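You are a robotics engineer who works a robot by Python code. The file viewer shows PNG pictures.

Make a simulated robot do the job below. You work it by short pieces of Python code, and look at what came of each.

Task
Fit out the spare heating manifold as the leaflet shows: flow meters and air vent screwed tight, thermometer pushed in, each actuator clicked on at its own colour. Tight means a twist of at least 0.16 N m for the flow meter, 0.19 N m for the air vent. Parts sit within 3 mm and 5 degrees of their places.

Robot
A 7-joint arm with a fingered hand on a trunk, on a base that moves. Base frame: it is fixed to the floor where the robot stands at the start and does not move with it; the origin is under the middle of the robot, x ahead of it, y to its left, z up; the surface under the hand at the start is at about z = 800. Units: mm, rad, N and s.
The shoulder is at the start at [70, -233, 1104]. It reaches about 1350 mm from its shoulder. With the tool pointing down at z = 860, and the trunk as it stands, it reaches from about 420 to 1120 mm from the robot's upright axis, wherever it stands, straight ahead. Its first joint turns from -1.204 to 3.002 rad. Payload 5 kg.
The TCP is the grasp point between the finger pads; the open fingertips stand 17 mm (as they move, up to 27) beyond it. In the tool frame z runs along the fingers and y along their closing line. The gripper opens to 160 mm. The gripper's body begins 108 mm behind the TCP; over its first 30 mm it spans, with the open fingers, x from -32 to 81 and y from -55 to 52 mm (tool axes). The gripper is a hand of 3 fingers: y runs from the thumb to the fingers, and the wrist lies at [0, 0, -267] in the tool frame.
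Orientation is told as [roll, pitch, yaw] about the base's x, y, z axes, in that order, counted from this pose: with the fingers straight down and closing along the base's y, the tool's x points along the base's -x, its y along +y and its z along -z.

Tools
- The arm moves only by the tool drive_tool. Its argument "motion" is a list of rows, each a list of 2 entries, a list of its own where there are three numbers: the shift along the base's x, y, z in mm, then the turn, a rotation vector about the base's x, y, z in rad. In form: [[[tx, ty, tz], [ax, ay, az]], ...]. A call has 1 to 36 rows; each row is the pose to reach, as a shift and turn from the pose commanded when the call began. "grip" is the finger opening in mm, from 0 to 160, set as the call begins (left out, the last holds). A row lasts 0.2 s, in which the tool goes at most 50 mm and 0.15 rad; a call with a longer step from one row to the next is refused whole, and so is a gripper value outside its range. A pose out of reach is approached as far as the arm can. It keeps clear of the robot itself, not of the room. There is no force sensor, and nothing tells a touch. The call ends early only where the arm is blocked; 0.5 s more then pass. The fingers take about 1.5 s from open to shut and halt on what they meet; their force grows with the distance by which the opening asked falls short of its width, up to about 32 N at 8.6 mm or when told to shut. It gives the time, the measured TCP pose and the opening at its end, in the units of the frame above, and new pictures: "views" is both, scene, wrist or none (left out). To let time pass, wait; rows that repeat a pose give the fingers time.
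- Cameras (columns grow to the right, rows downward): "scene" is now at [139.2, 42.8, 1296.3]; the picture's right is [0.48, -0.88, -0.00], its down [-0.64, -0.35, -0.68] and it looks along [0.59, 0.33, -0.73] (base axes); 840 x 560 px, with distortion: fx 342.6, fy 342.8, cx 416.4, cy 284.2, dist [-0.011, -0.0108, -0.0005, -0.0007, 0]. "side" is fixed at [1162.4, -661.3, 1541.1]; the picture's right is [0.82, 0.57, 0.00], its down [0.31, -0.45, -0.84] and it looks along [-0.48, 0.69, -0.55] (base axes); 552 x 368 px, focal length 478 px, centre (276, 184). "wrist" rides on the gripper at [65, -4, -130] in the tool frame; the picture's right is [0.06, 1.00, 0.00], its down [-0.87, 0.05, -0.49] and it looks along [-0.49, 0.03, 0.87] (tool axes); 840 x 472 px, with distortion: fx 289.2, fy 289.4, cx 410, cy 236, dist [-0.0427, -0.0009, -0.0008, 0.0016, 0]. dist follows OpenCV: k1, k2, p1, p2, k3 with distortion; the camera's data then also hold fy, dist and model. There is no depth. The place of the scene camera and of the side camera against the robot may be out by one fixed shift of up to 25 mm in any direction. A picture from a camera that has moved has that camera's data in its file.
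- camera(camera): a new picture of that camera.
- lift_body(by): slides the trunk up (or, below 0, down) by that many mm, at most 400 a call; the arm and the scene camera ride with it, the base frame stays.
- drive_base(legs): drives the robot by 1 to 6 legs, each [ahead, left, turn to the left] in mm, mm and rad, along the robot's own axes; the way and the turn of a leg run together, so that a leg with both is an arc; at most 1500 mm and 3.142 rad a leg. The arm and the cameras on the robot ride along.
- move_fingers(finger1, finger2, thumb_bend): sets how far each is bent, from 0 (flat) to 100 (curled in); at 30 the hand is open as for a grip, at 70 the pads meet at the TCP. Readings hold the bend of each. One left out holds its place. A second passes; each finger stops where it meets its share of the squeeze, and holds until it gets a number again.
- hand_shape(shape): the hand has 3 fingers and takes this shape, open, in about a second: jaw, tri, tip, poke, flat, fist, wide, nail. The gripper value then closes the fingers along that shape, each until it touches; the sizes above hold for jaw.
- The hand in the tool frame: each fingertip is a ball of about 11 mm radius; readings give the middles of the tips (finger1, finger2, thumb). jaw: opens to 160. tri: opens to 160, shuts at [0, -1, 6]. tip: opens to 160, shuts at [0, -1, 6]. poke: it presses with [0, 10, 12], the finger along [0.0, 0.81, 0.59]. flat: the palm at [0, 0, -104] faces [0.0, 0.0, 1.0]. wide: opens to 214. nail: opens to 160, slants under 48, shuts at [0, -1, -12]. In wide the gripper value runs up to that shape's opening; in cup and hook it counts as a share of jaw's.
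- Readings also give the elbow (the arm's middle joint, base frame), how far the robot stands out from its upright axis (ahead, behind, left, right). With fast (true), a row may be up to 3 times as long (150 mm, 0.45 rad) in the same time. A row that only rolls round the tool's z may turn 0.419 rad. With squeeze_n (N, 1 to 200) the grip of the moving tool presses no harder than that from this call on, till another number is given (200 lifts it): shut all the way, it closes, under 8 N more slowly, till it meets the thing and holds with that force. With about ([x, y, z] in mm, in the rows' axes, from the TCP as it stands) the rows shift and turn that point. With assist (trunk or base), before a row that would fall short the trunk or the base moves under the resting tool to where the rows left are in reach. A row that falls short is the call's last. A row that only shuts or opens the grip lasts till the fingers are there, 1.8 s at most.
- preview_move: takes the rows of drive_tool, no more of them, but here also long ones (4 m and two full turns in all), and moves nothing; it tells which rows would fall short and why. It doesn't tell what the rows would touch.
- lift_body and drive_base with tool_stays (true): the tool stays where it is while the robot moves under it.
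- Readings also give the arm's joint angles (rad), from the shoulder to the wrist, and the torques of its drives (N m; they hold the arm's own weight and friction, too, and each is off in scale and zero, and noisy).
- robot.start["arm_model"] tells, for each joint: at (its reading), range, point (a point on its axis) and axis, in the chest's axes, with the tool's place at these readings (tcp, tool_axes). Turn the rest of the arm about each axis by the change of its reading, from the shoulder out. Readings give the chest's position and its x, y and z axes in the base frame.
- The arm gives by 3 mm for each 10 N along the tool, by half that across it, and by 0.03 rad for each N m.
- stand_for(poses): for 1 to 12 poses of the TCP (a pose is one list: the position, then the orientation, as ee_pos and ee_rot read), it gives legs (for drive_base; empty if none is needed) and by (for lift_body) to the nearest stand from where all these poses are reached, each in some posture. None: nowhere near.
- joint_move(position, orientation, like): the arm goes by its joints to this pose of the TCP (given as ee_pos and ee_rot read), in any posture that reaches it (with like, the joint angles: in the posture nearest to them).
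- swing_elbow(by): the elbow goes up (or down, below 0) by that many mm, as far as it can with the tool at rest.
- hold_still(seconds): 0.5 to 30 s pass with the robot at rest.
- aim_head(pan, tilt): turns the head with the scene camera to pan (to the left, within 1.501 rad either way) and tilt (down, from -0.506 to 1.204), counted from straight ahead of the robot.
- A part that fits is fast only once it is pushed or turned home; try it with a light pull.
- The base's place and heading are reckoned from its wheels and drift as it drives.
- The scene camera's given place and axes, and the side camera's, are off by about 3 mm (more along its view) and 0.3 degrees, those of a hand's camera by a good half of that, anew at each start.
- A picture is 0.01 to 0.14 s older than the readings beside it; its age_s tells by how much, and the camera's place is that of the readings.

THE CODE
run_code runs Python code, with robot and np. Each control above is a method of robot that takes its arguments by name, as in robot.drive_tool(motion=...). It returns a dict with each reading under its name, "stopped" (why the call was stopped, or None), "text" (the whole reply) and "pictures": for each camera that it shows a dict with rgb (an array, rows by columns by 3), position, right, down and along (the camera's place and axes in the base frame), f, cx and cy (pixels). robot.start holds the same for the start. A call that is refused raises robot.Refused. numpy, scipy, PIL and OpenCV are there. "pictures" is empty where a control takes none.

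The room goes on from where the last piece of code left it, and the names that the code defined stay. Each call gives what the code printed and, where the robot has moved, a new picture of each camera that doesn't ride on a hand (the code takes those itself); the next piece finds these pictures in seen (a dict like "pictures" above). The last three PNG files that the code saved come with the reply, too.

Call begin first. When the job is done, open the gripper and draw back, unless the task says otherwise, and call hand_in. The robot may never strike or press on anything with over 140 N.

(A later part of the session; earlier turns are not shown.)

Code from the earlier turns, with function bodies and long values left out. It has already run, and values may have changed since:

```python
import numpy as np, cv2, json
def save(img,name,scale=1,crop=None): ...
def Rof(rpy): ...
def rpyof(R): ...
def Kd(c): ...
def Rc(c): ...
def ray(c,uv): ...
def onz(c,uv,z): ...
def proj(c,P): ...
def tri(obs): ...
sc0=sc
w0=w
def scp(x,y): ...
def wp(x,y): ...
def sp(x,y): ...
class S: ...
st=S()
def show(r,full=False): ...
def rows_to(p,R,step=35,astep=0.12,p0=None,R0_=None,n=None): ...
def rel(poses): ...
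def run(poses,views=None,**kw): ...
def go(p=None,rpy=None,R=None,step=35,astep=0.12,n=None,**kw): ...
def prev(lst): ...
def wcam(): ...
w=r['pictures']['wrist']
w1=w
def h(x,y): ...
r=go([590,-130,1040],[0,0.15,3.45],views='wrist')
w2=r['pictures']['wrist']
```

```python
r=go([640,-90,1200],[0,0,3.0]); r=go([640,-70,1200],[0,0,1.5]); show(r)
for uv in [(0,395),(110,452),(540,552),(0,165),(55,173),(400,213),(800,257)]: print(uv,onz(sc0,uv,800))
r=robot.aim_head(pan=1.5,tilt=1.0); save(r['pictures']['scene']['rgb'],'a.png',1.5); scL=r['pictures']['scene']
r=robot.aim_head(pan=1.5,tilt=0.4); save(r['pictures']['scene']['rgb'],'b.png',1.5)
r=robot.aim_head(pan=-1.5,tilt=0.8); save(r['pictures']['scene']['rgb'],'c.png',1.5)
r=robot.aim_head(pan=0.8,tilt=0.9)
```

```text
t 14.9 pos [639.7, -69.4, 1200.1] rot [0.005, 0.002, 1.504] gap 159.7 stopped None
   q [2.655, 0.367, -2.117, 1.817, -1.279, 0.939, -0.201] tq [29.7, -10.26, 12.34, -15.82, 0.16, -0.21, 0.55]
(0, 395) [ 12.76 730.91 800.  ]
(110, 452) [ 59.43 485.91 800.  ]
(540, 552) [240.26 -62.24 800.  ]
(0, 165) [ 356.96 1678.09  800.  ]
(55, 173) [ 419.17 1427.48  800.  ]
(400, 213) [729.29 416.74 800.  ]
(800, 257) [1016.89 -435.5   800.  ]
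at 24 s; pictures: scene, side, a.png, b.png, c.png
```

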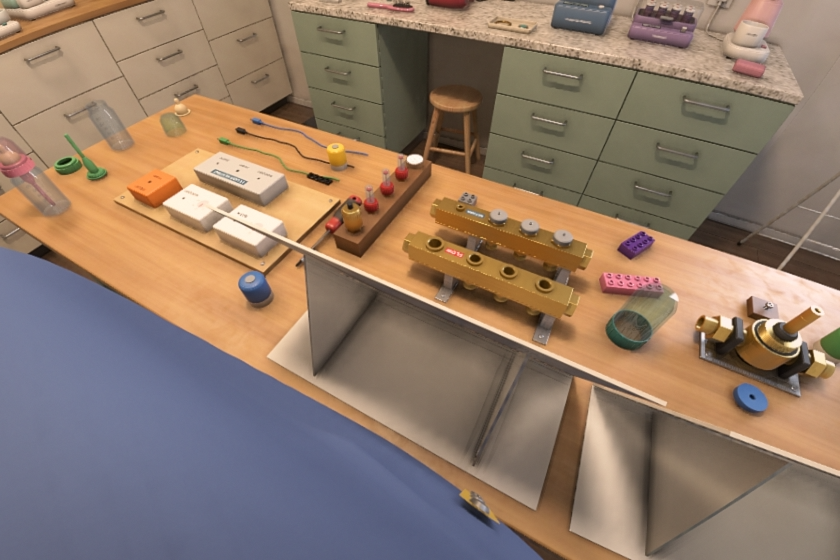

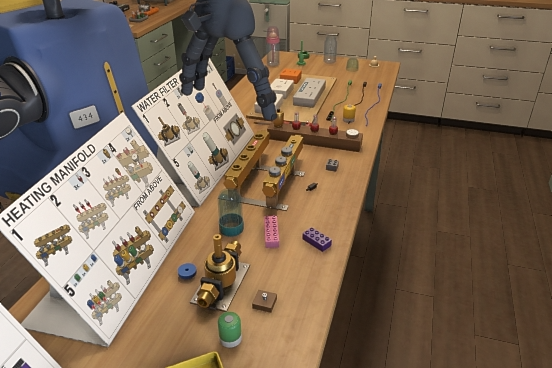

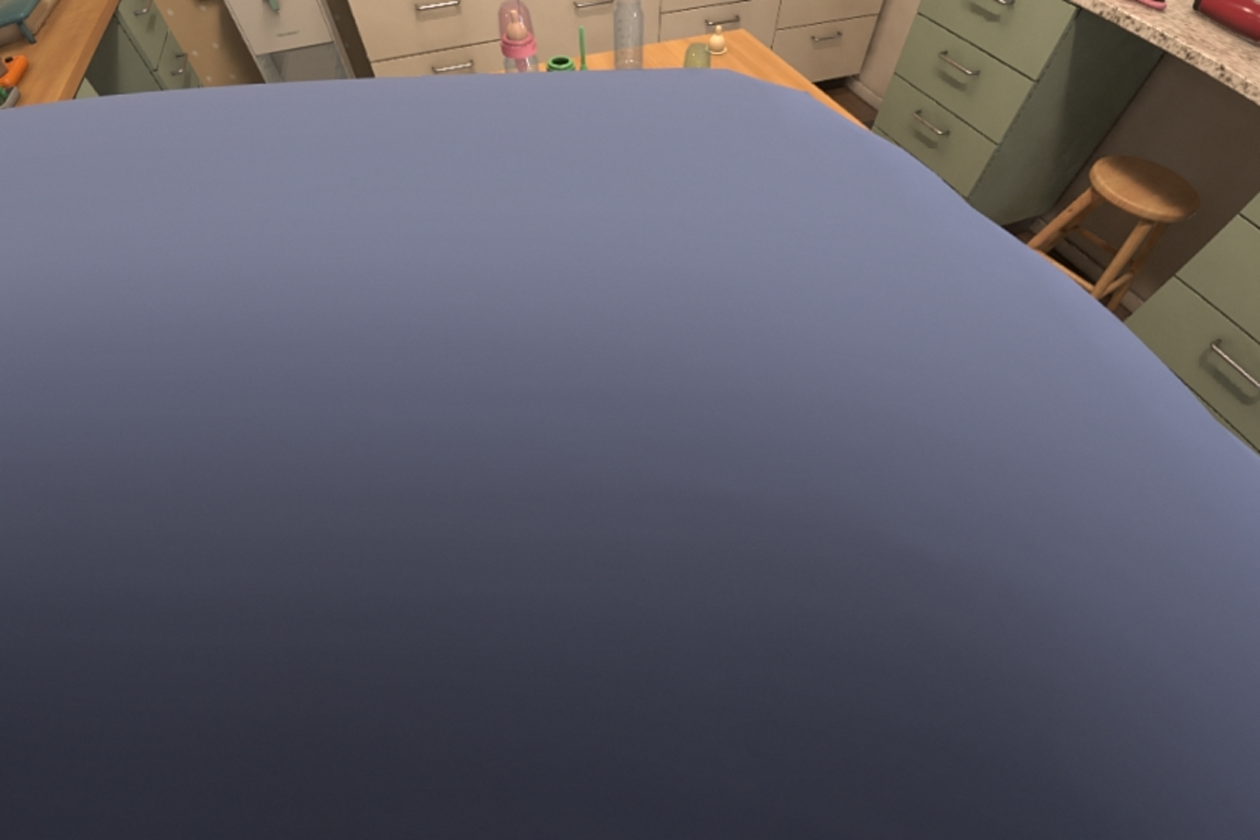

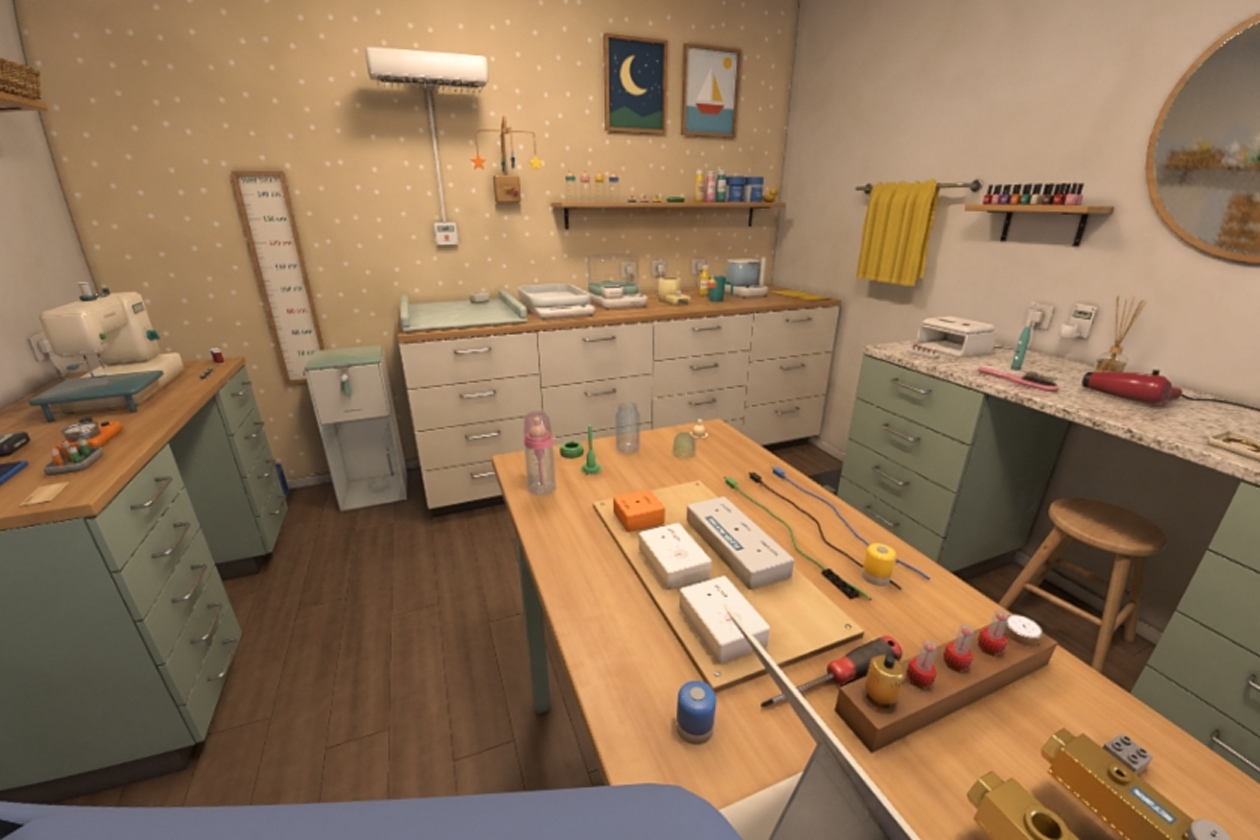

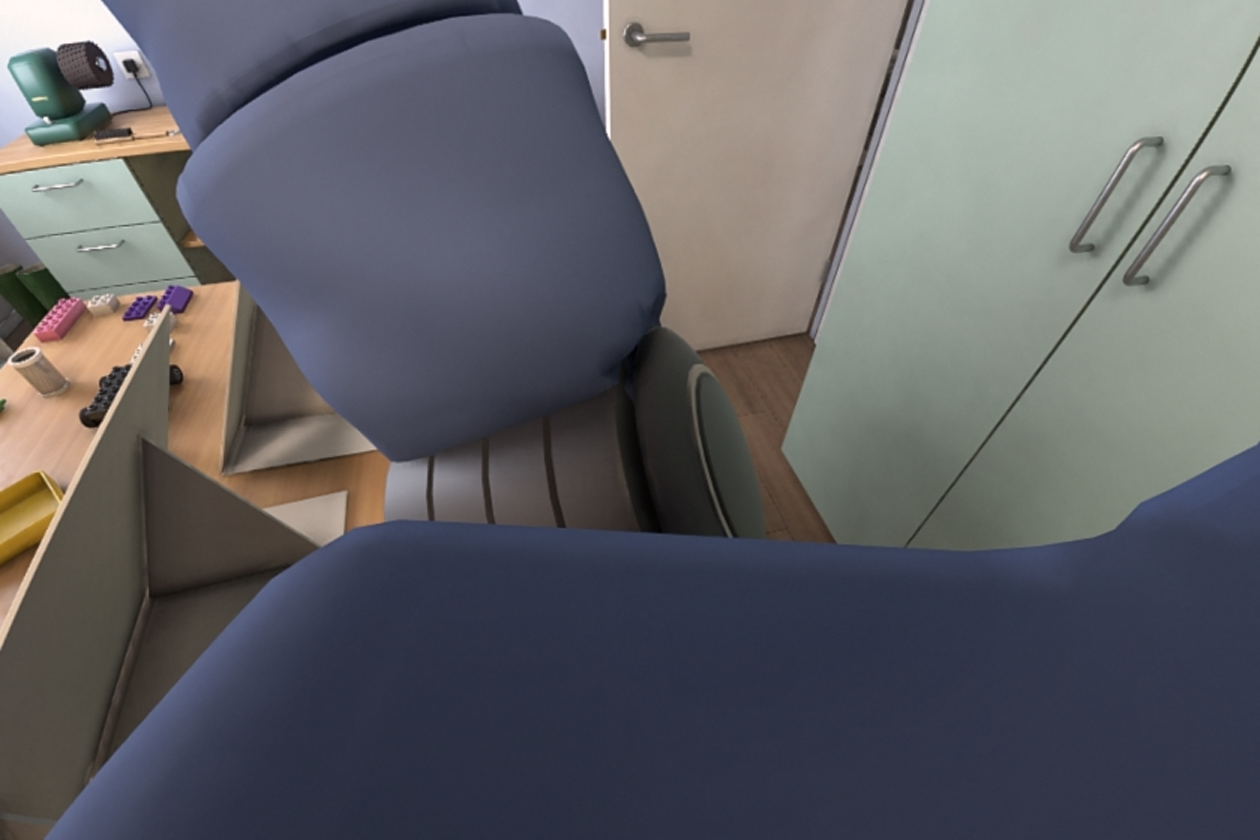

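```python
r=robot.lift_body(by=150); show(r)
r=robot.drive_base(legs=[[-123,-41,0],[0,0,0.32],[0,330,0]]); show(r,True)
def sync(r):
    st.p=np.array(r['ee_pos'],float); st.R=Rof(r['ee_rot']); st.last=r
sync(r)
r=robot.aim_head(pan=-0.1,tilt=0.8)
```

```text
t 25.9 pos [638.6, -69.2, 1349.4] rot [0.004, 0.0, 1.504] gap 159.7 stopped None
   q [2.66, 0.365, -2.121, 1.819, -1.272, 0.942, -0.197] tq [29.25, -10.94, 12.8, -16.93, 0.12, -0.07, 0.58]
t 30.6 pos [398.8, 408.1, 1349.3] rot [0.004, 0.002, 1.822] gap 159.7 stopped None
   q [2.66, 0.365, -2.122, 1.817, -1.272, 0.942, -0.199] tq [29.71, -9.92, 12.11, -16.45, 0.17, -0.29, 0.47]
t: 30.6
ee_pos: [398.8, 408.1, 1349.3]
ee_rot: [0.004, 0.002, 1.822]
finger_gap: 159.7
shape: jaw
bend: [30.0, 30.0, 30.0]
fingertips: [[15.2, 88.9, 5.5], [-15.1, 90.1, 6.1], [0.5, -92.0, 4.8]]
joint angles: [2.66, 0.365, -2.122, 1.817, -1.272, 0.942, -0.199]
joint torques: [29.71, -9.92, 12.11, -16.45, 0.17, -0.29, 0.47]
elbow: [213.9, -7.5, 1717.4]
trunk travel left (down, up): [-643.0, 297.0]
robot x, y, heading: [-228.1, 275.7, 0.317]
stands out: [746.0, 280.0, 280.0, 498.0]
chest position: [-224.1, 272.9, 1252.8]
chest axes: [[0.9497, 0.3131, -0.0035], [-0.3131, 0.9497, 0.0026], [0.0041, -0.0013, 1.0]]
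head pan, tilt: [0.799, 0.901]
at 32 s; pictures: scene, side
```

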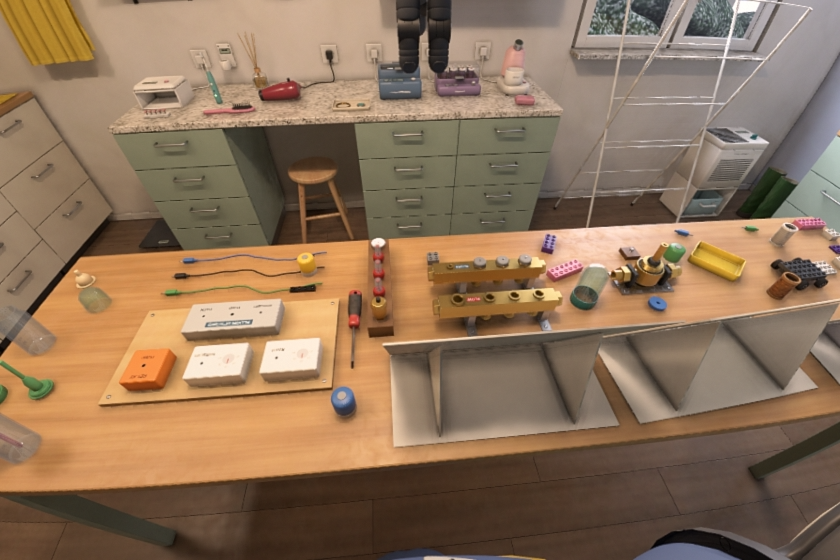

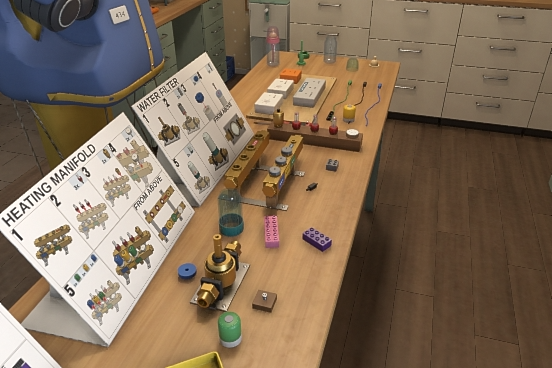

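```python
TH=0.317
def T(n,t,z): return np.array([n*np.cos(TH)-t*np.sin(TH), n*np.sin(TH)+t*np.cos(TH), z])
def Ti(P): P=np.array(P); return np.array([P[0]*np.cos(TH)+P[1]*np.sin(TH), -P[0]*np.sin(TH)+P[1]*np.cos(TH), P[2]])
V={}
def snap(name,sv=None,scale=2):
    r=robot.camera(camera='wrist'); c=r['pictures']['wrist']
    l=st.last
    c['ee_pos']=np.array(r.get('ee_pos',l['ee_pos'])); c['ee_rot']=np.array(r.get('ee_rot',l['ee_rot']))
    V[name]=c
    if sv: save(c['rgb'],sv,scale)
    return c
r=go(T(540,150,1200),[0,0,TH]); show(r)
r=go(T(540,100,1020),[0,0,TH]); show(r); robot.hold_still(seconds=0.5); c=snap('m0','a.png')
print(robot.camera(camera='wrist').keys())
r=go(T(620,360,1020),[0,0,TH]); show(r); robot.hold_still(seconds=0.5); snap('r0','b.png')
r=go(T(620,340,1020),[0,0,TH+np.pi/2]); show(r); robot.hold_still(seconds=0.5); snap('r90','c.png')
```

```text
t 35.3 pos [465.9, 312.0, 1200.5] rot [0.003, 0.004, 0.317] gap 159.7 stopped None
   q [2.475, 0.578, -2.157, 1.965, -1.264, 0.66, 1.267] tq [32.71, -17.73, 16.37, -13.84, 0.17, -0.24, 0.57]
t 37.5 pos [483.8, 263.4, 1019.1] rot [0.003, 0.003, 0.321] gap 159.7 stopped None
   q [2.241, 0.695, -2.208, 2.07, -1.182, 0.356, 1.279] tq [35.56, -19.51, 17.31, -9.3, 0.18, -0.17, 0.63]
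dict_keys(['stopped', 'text', 'taken', 'pictures'])
t 40.7 pos [477.8, 537.6, 1020.5] rot [0.003, 0.003, 0.321] gap 159.7 stopped None
   q [2.093, 0.25, -2.044, 1.737, -1.157, 0.442, 1.457] tq [44.67, -5.99, 17.41, -10.84, 0.26, -0.26, 0.53]
t 44.4 pos [483.2, 517.1, 1020.3] rot [0.001, -0.002, 1.889] gap 159.7 stopped None
   q [2.204, 0.22, -2.217, 1.777, -0.974, 0.506, -0.066] tq [44.75, -5.65, 15.63, -11.86, 0.09, -0.29, 0.55]
at 45 s; pictures: scene, side, a.png, b.png, c.png
```

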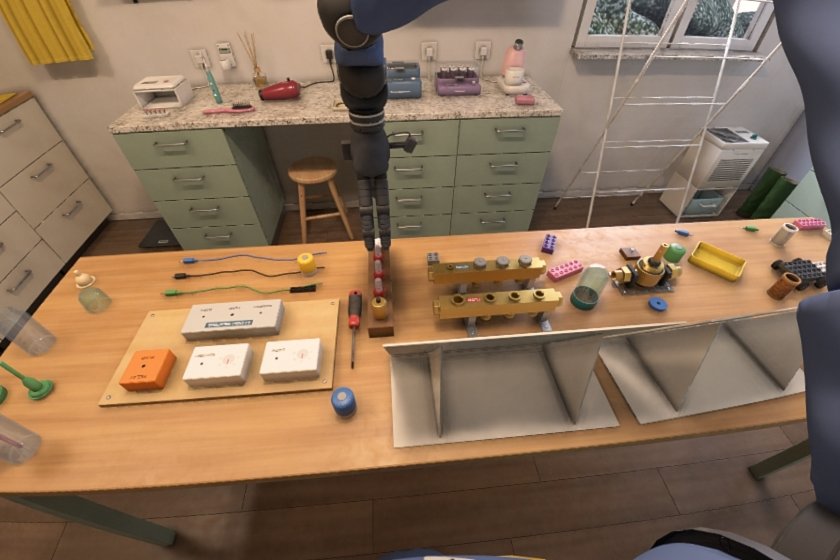

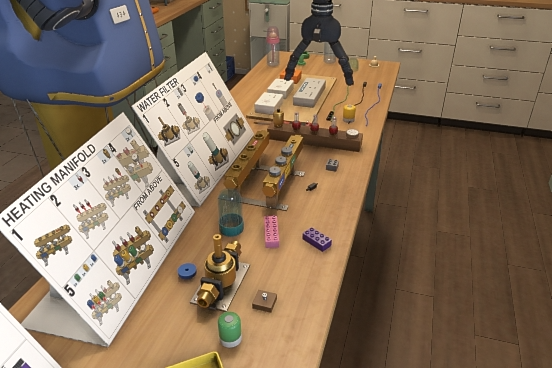

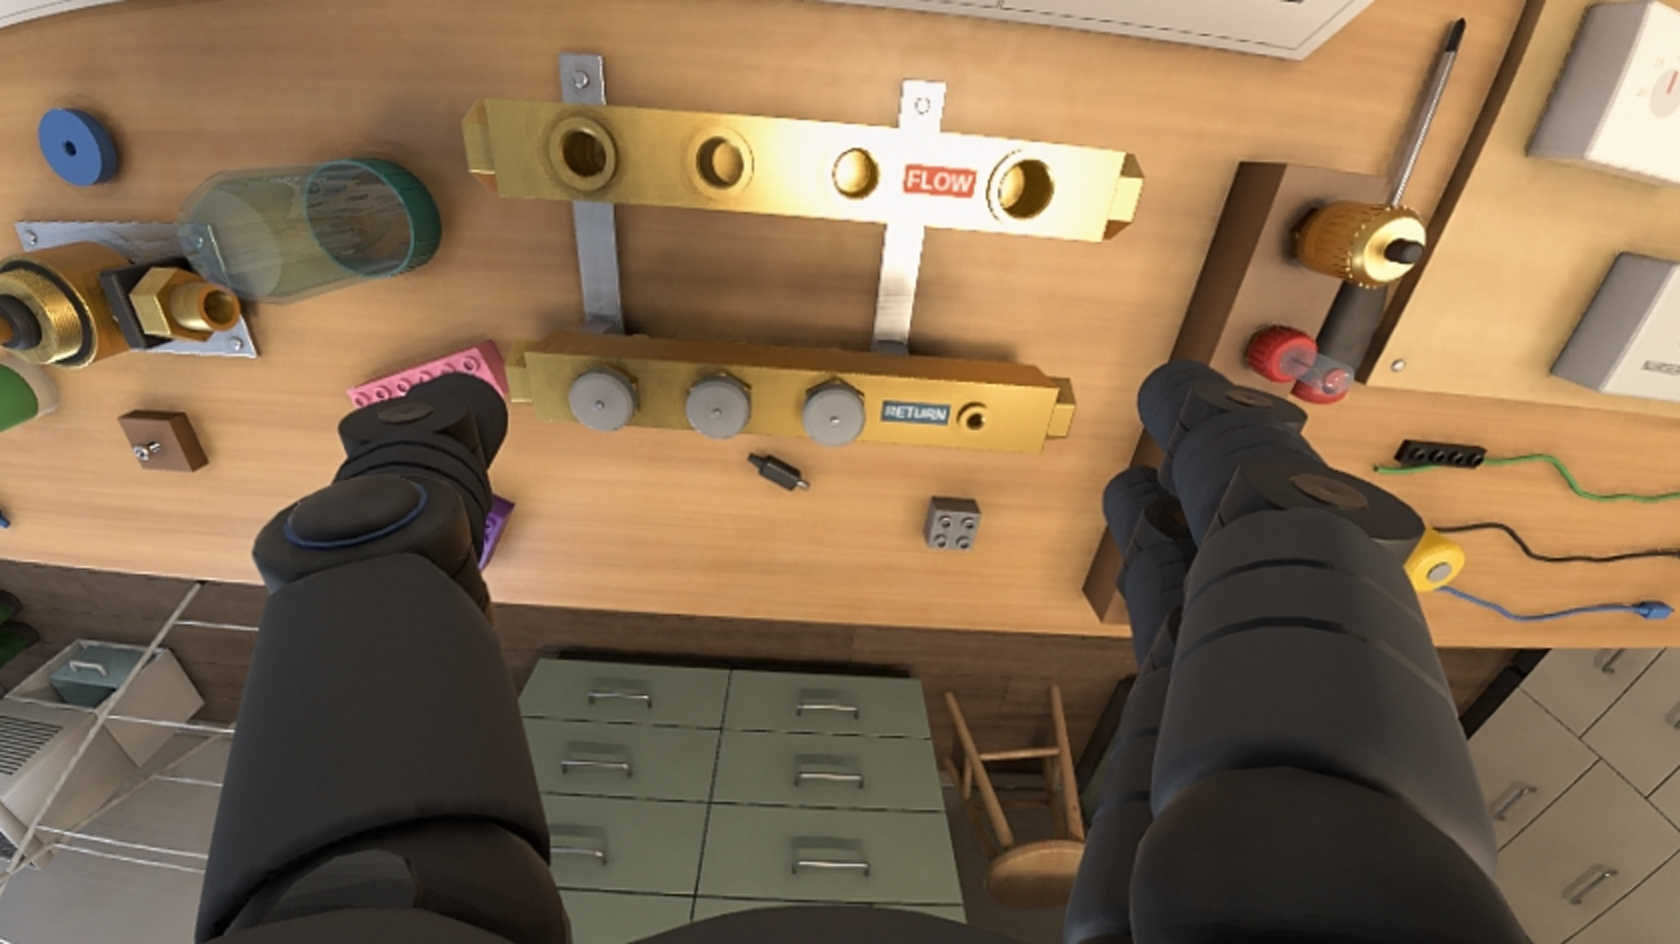

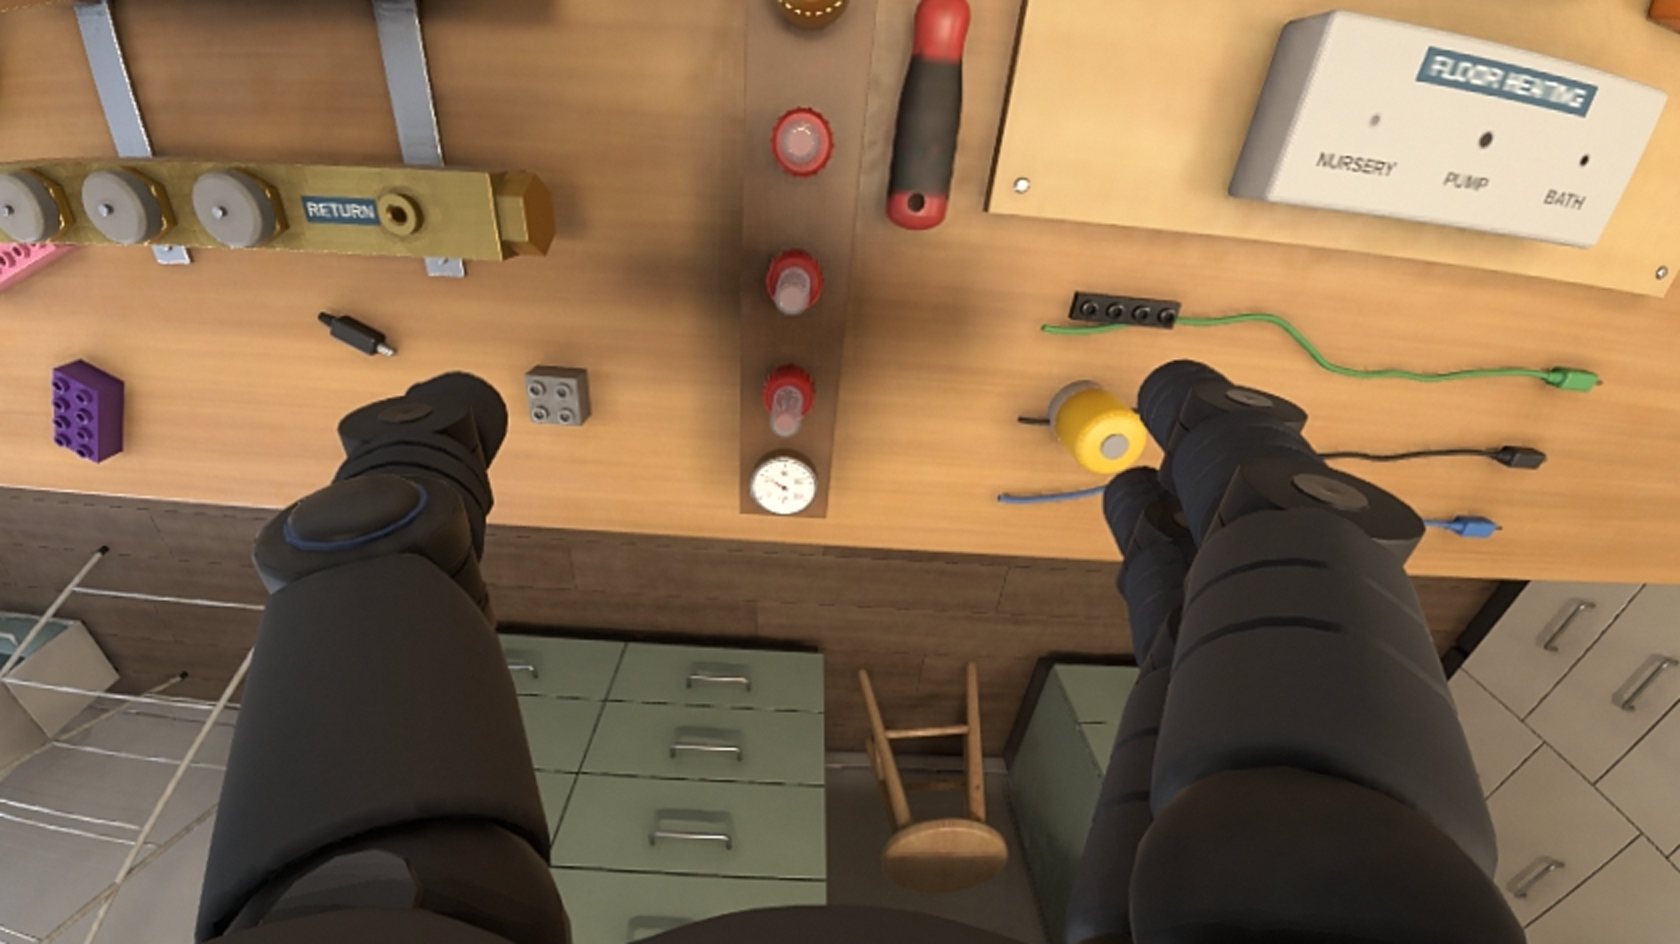

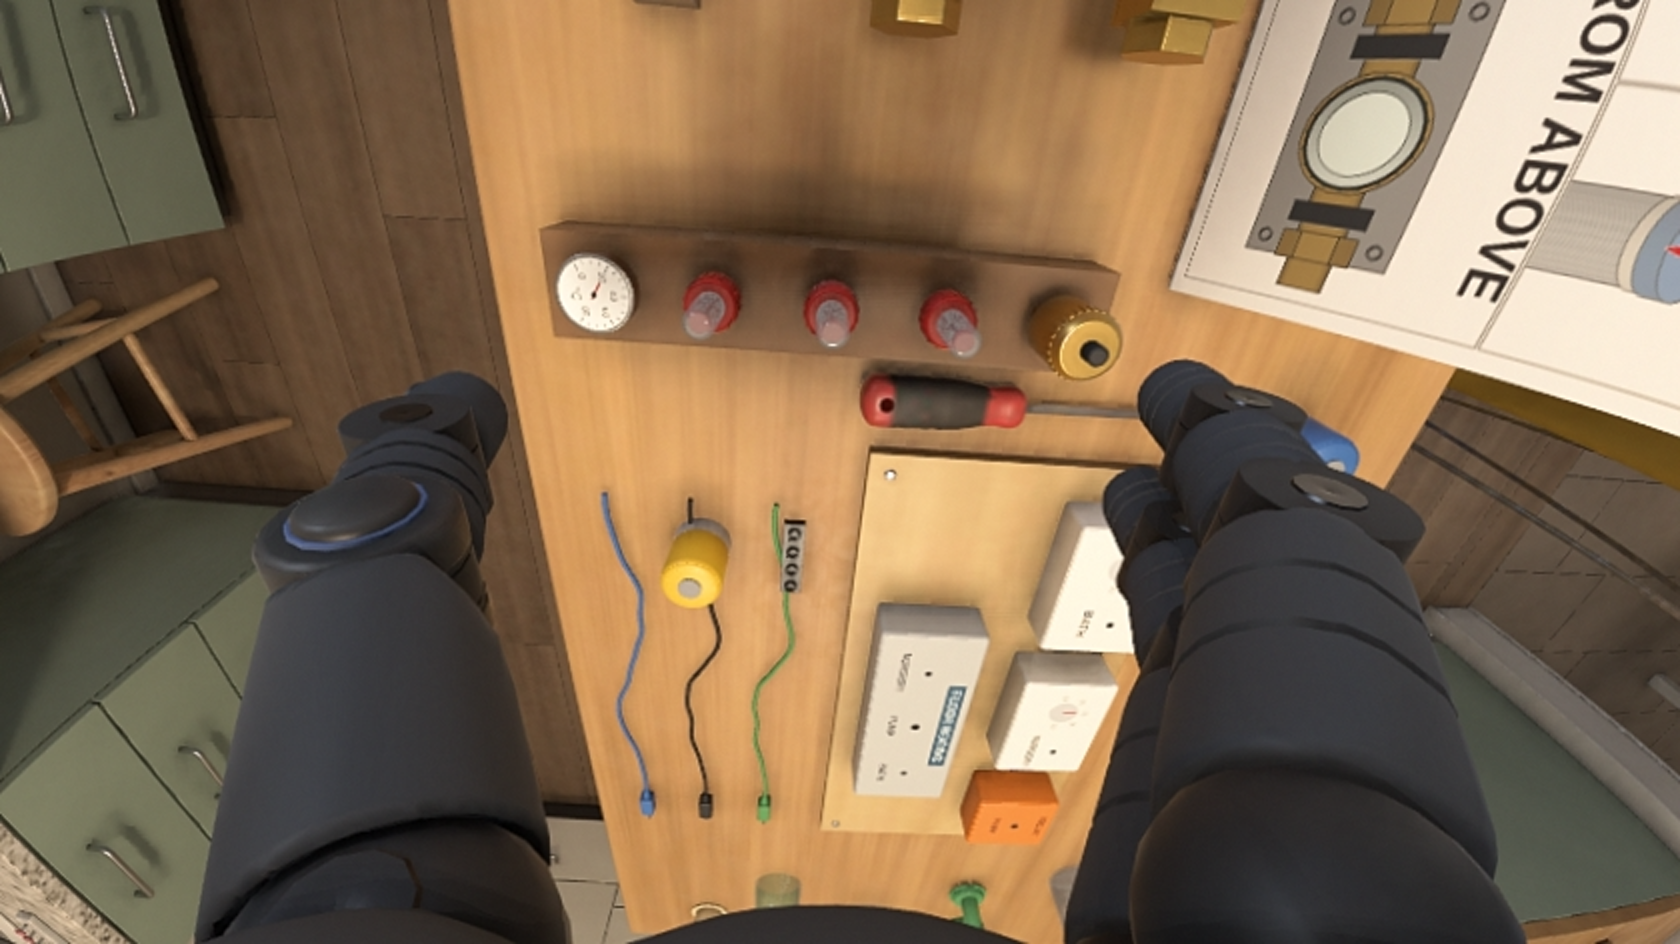

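```python
r=go(T(660,350,1020),[0,0,TH+np.pi-0.01]); show(r); robot.hold_still(seconds=0.5); snap('r180','a.png')
r=go(T(600,100,1020)); show(r); robot.hold_still(seconds=0.5); snap('m180','b.png')
r=go(T(540,30,1020),[0,0,TH+np.pi/2]); show(r); robot.hold_still(seconds=0.5); snap('m90','c.png')
```

```text
t 48.2 pos [518.3, 540.3, 1019.5] rot [-0.004, 0.001, -2.836] gap 159.7 stopped None
   q [2.183, 0.182, -2.238, 1.669, -0.974, 0.543, -1.679] tq [44.7, -4.25, 15.42, -12.06, 0.35, -0.35, 0.56]
t 51.4 pos [539.0, 281.2, 1019.4] rot [-0.004, 0.001, -2.838] gap 159.7 stopped None
   q [2.206, 0.646, -2.211, 1.923, -1.185, 0.38, -1.936] tq [39.53, -17.32, 17.96, -9.85, 0.19, -0.2, 0.39]
t 55.6 pos [503.5, 196.9, 1021.8] rot [0.001, 0.003, 1.888] gap 159.7 stopped None
   q [2.196, 0.836, -2.133, 2.054, -1.319, 0.318, -0.428] tq [34.64, -22.52, 18.67, -8.25, 0.21, -0.24, 0.52]
at 56 s; pictures: scene, side, a.png, b.png, c.png
```

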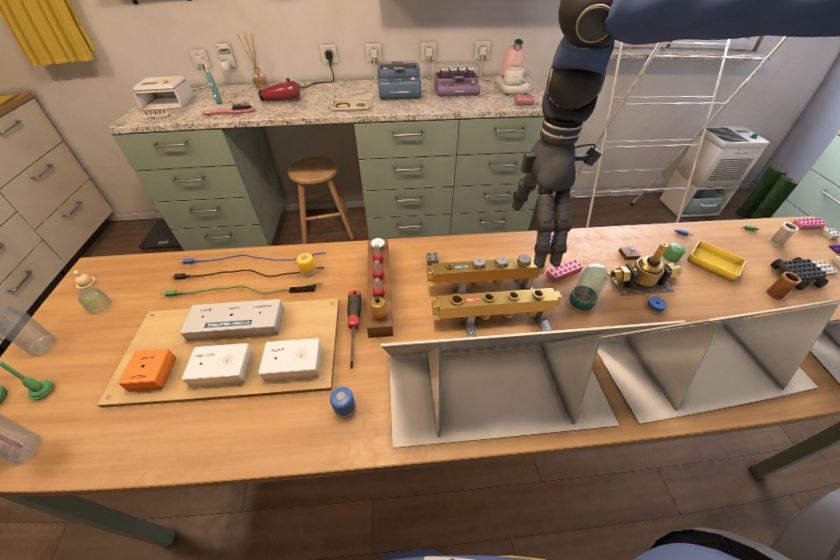

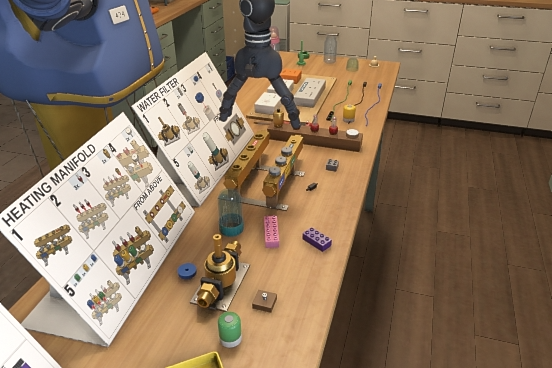

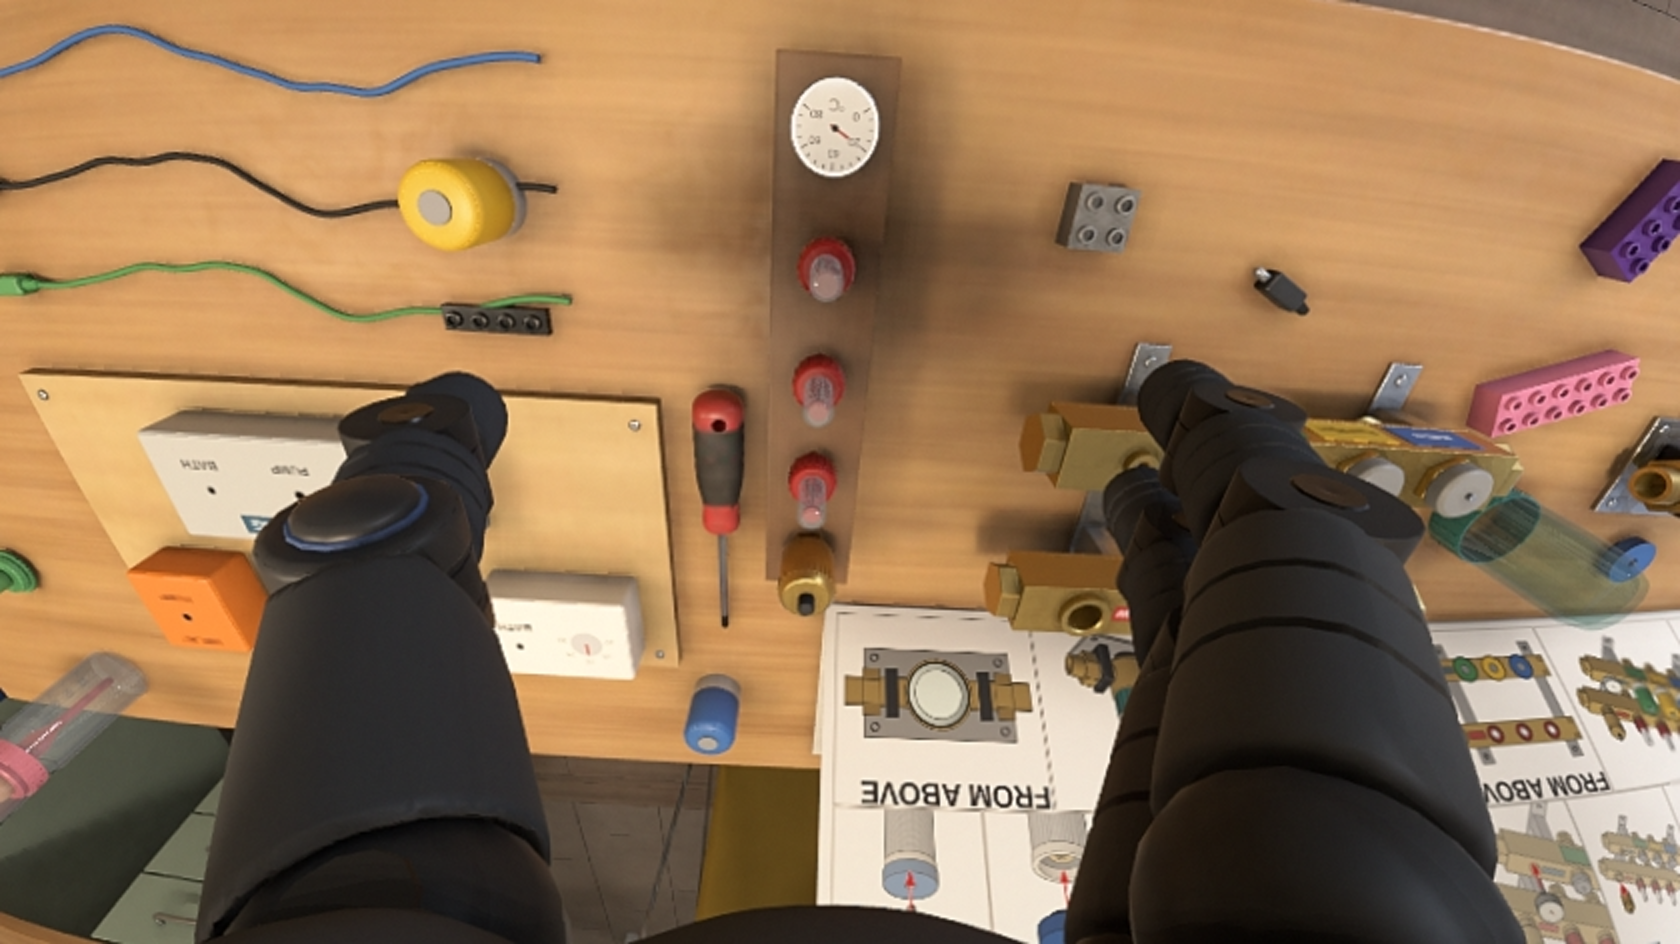

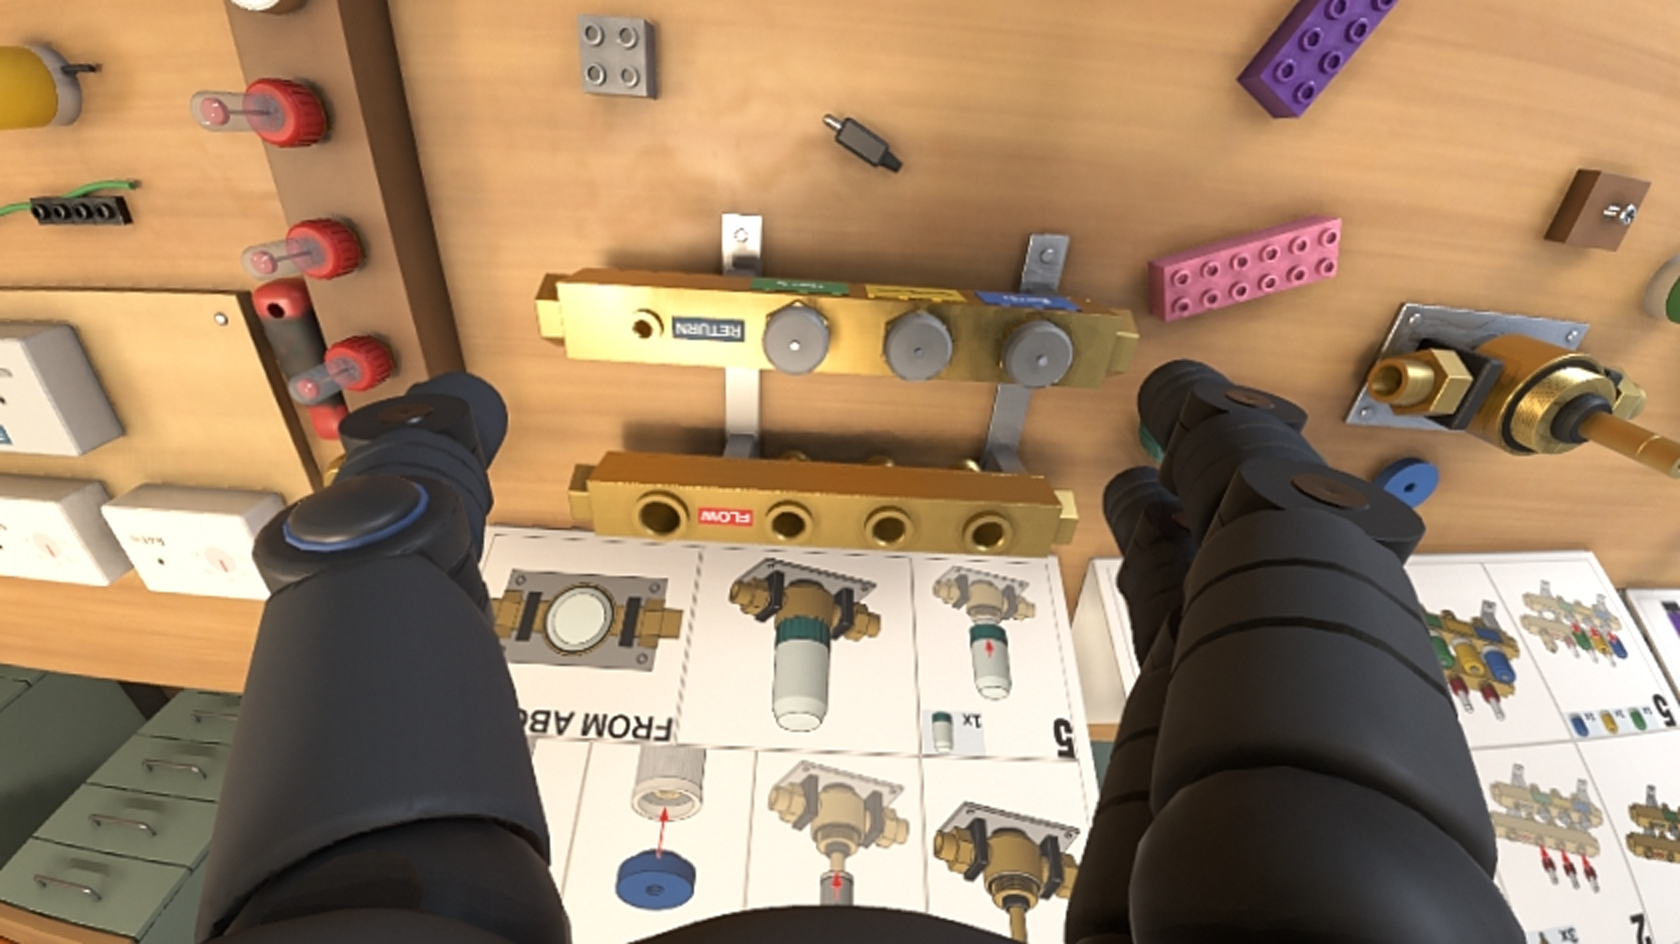

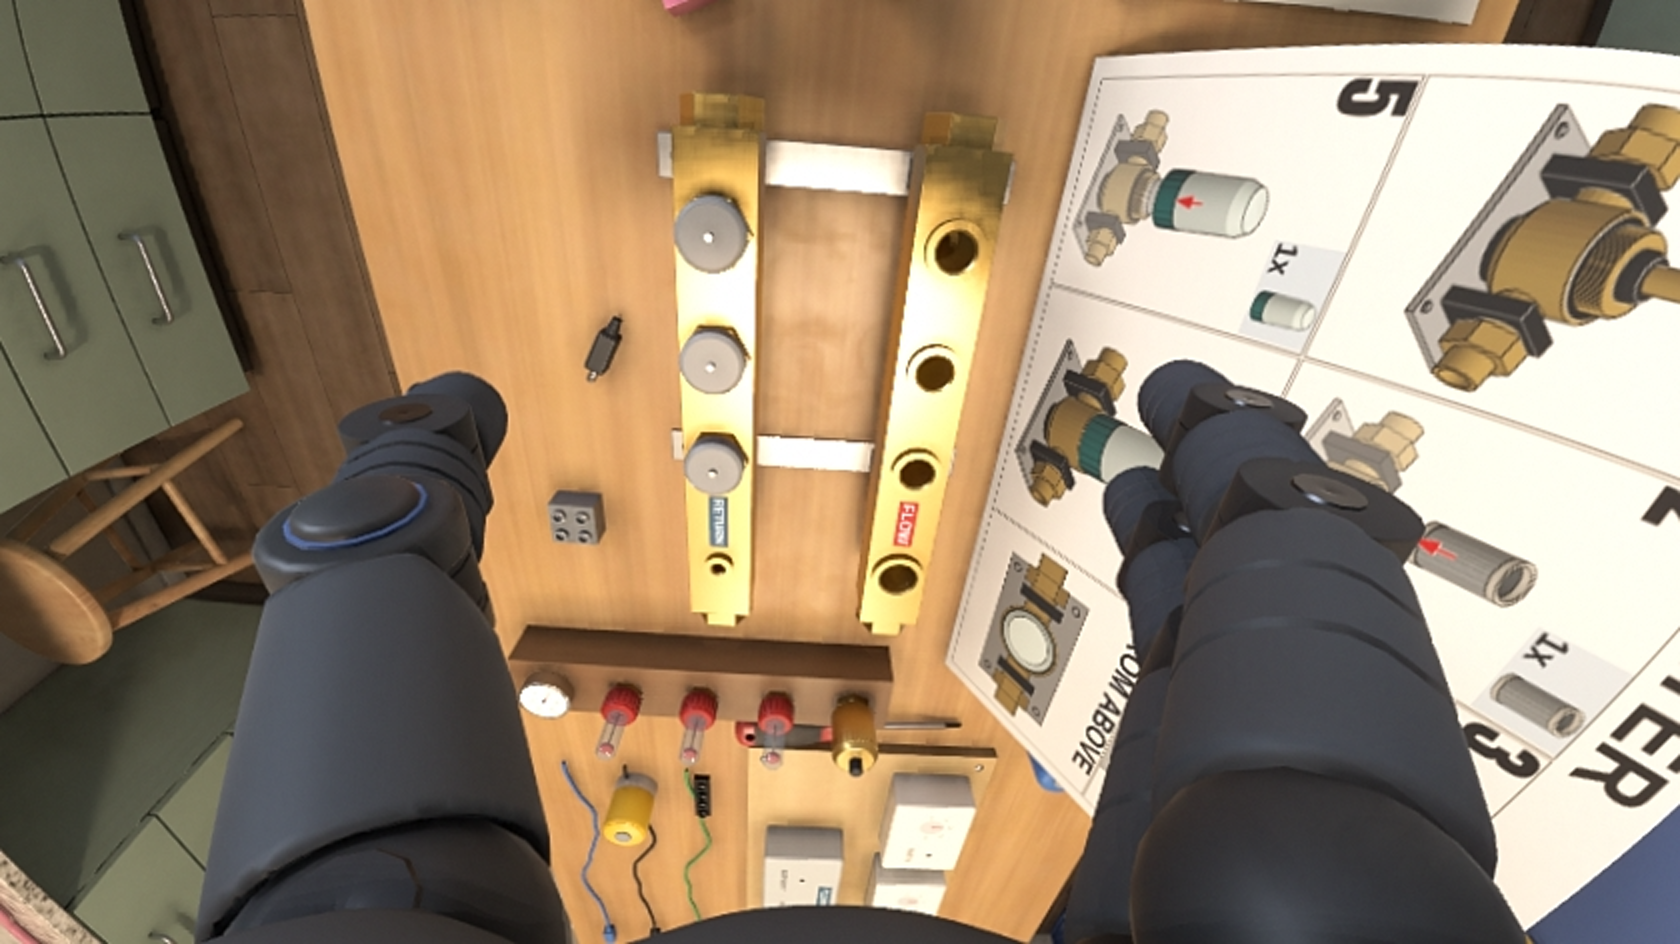

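```python
r=go(T(540,200,1020),[0,0,TH]); r=go(T(560,200,1020),[0,0,TH-1.3]); show(r); robot.hold_still(seconds=0.5); snap('m270','a.png')
r=go(T(600,480,990),[0,0,TH-1.2]); show(r); robot.hold_still(seconds=0.5); snap('r270','b.png')
```

```text
t 61.9 pos [470.2, 364.1, 1020.2] rot [-0.004, 0.006, -0.983] gap 159.7 stopped None
   q [2.096, 0.569, -2.002, 1.991, -1.269, 0.344, 2.684] tq [40.15, -14.35, 19.12, -8.19, 0.08, -0.34, 0.53]
t 64.6 pos [422.9, 644.1, 990.0] rot [-0.005, 0.002, -0.885] gap 159.7 stopped None
   q [1.983, 0.086, -1.93, 1.63, -1.227, 0.391, 2.742] tq [46.66, -2.45, 19.04, -10.0, 0.22, -0.25, 0.56]
at 65 s; pictures: scene, side, a.png, b.png
```

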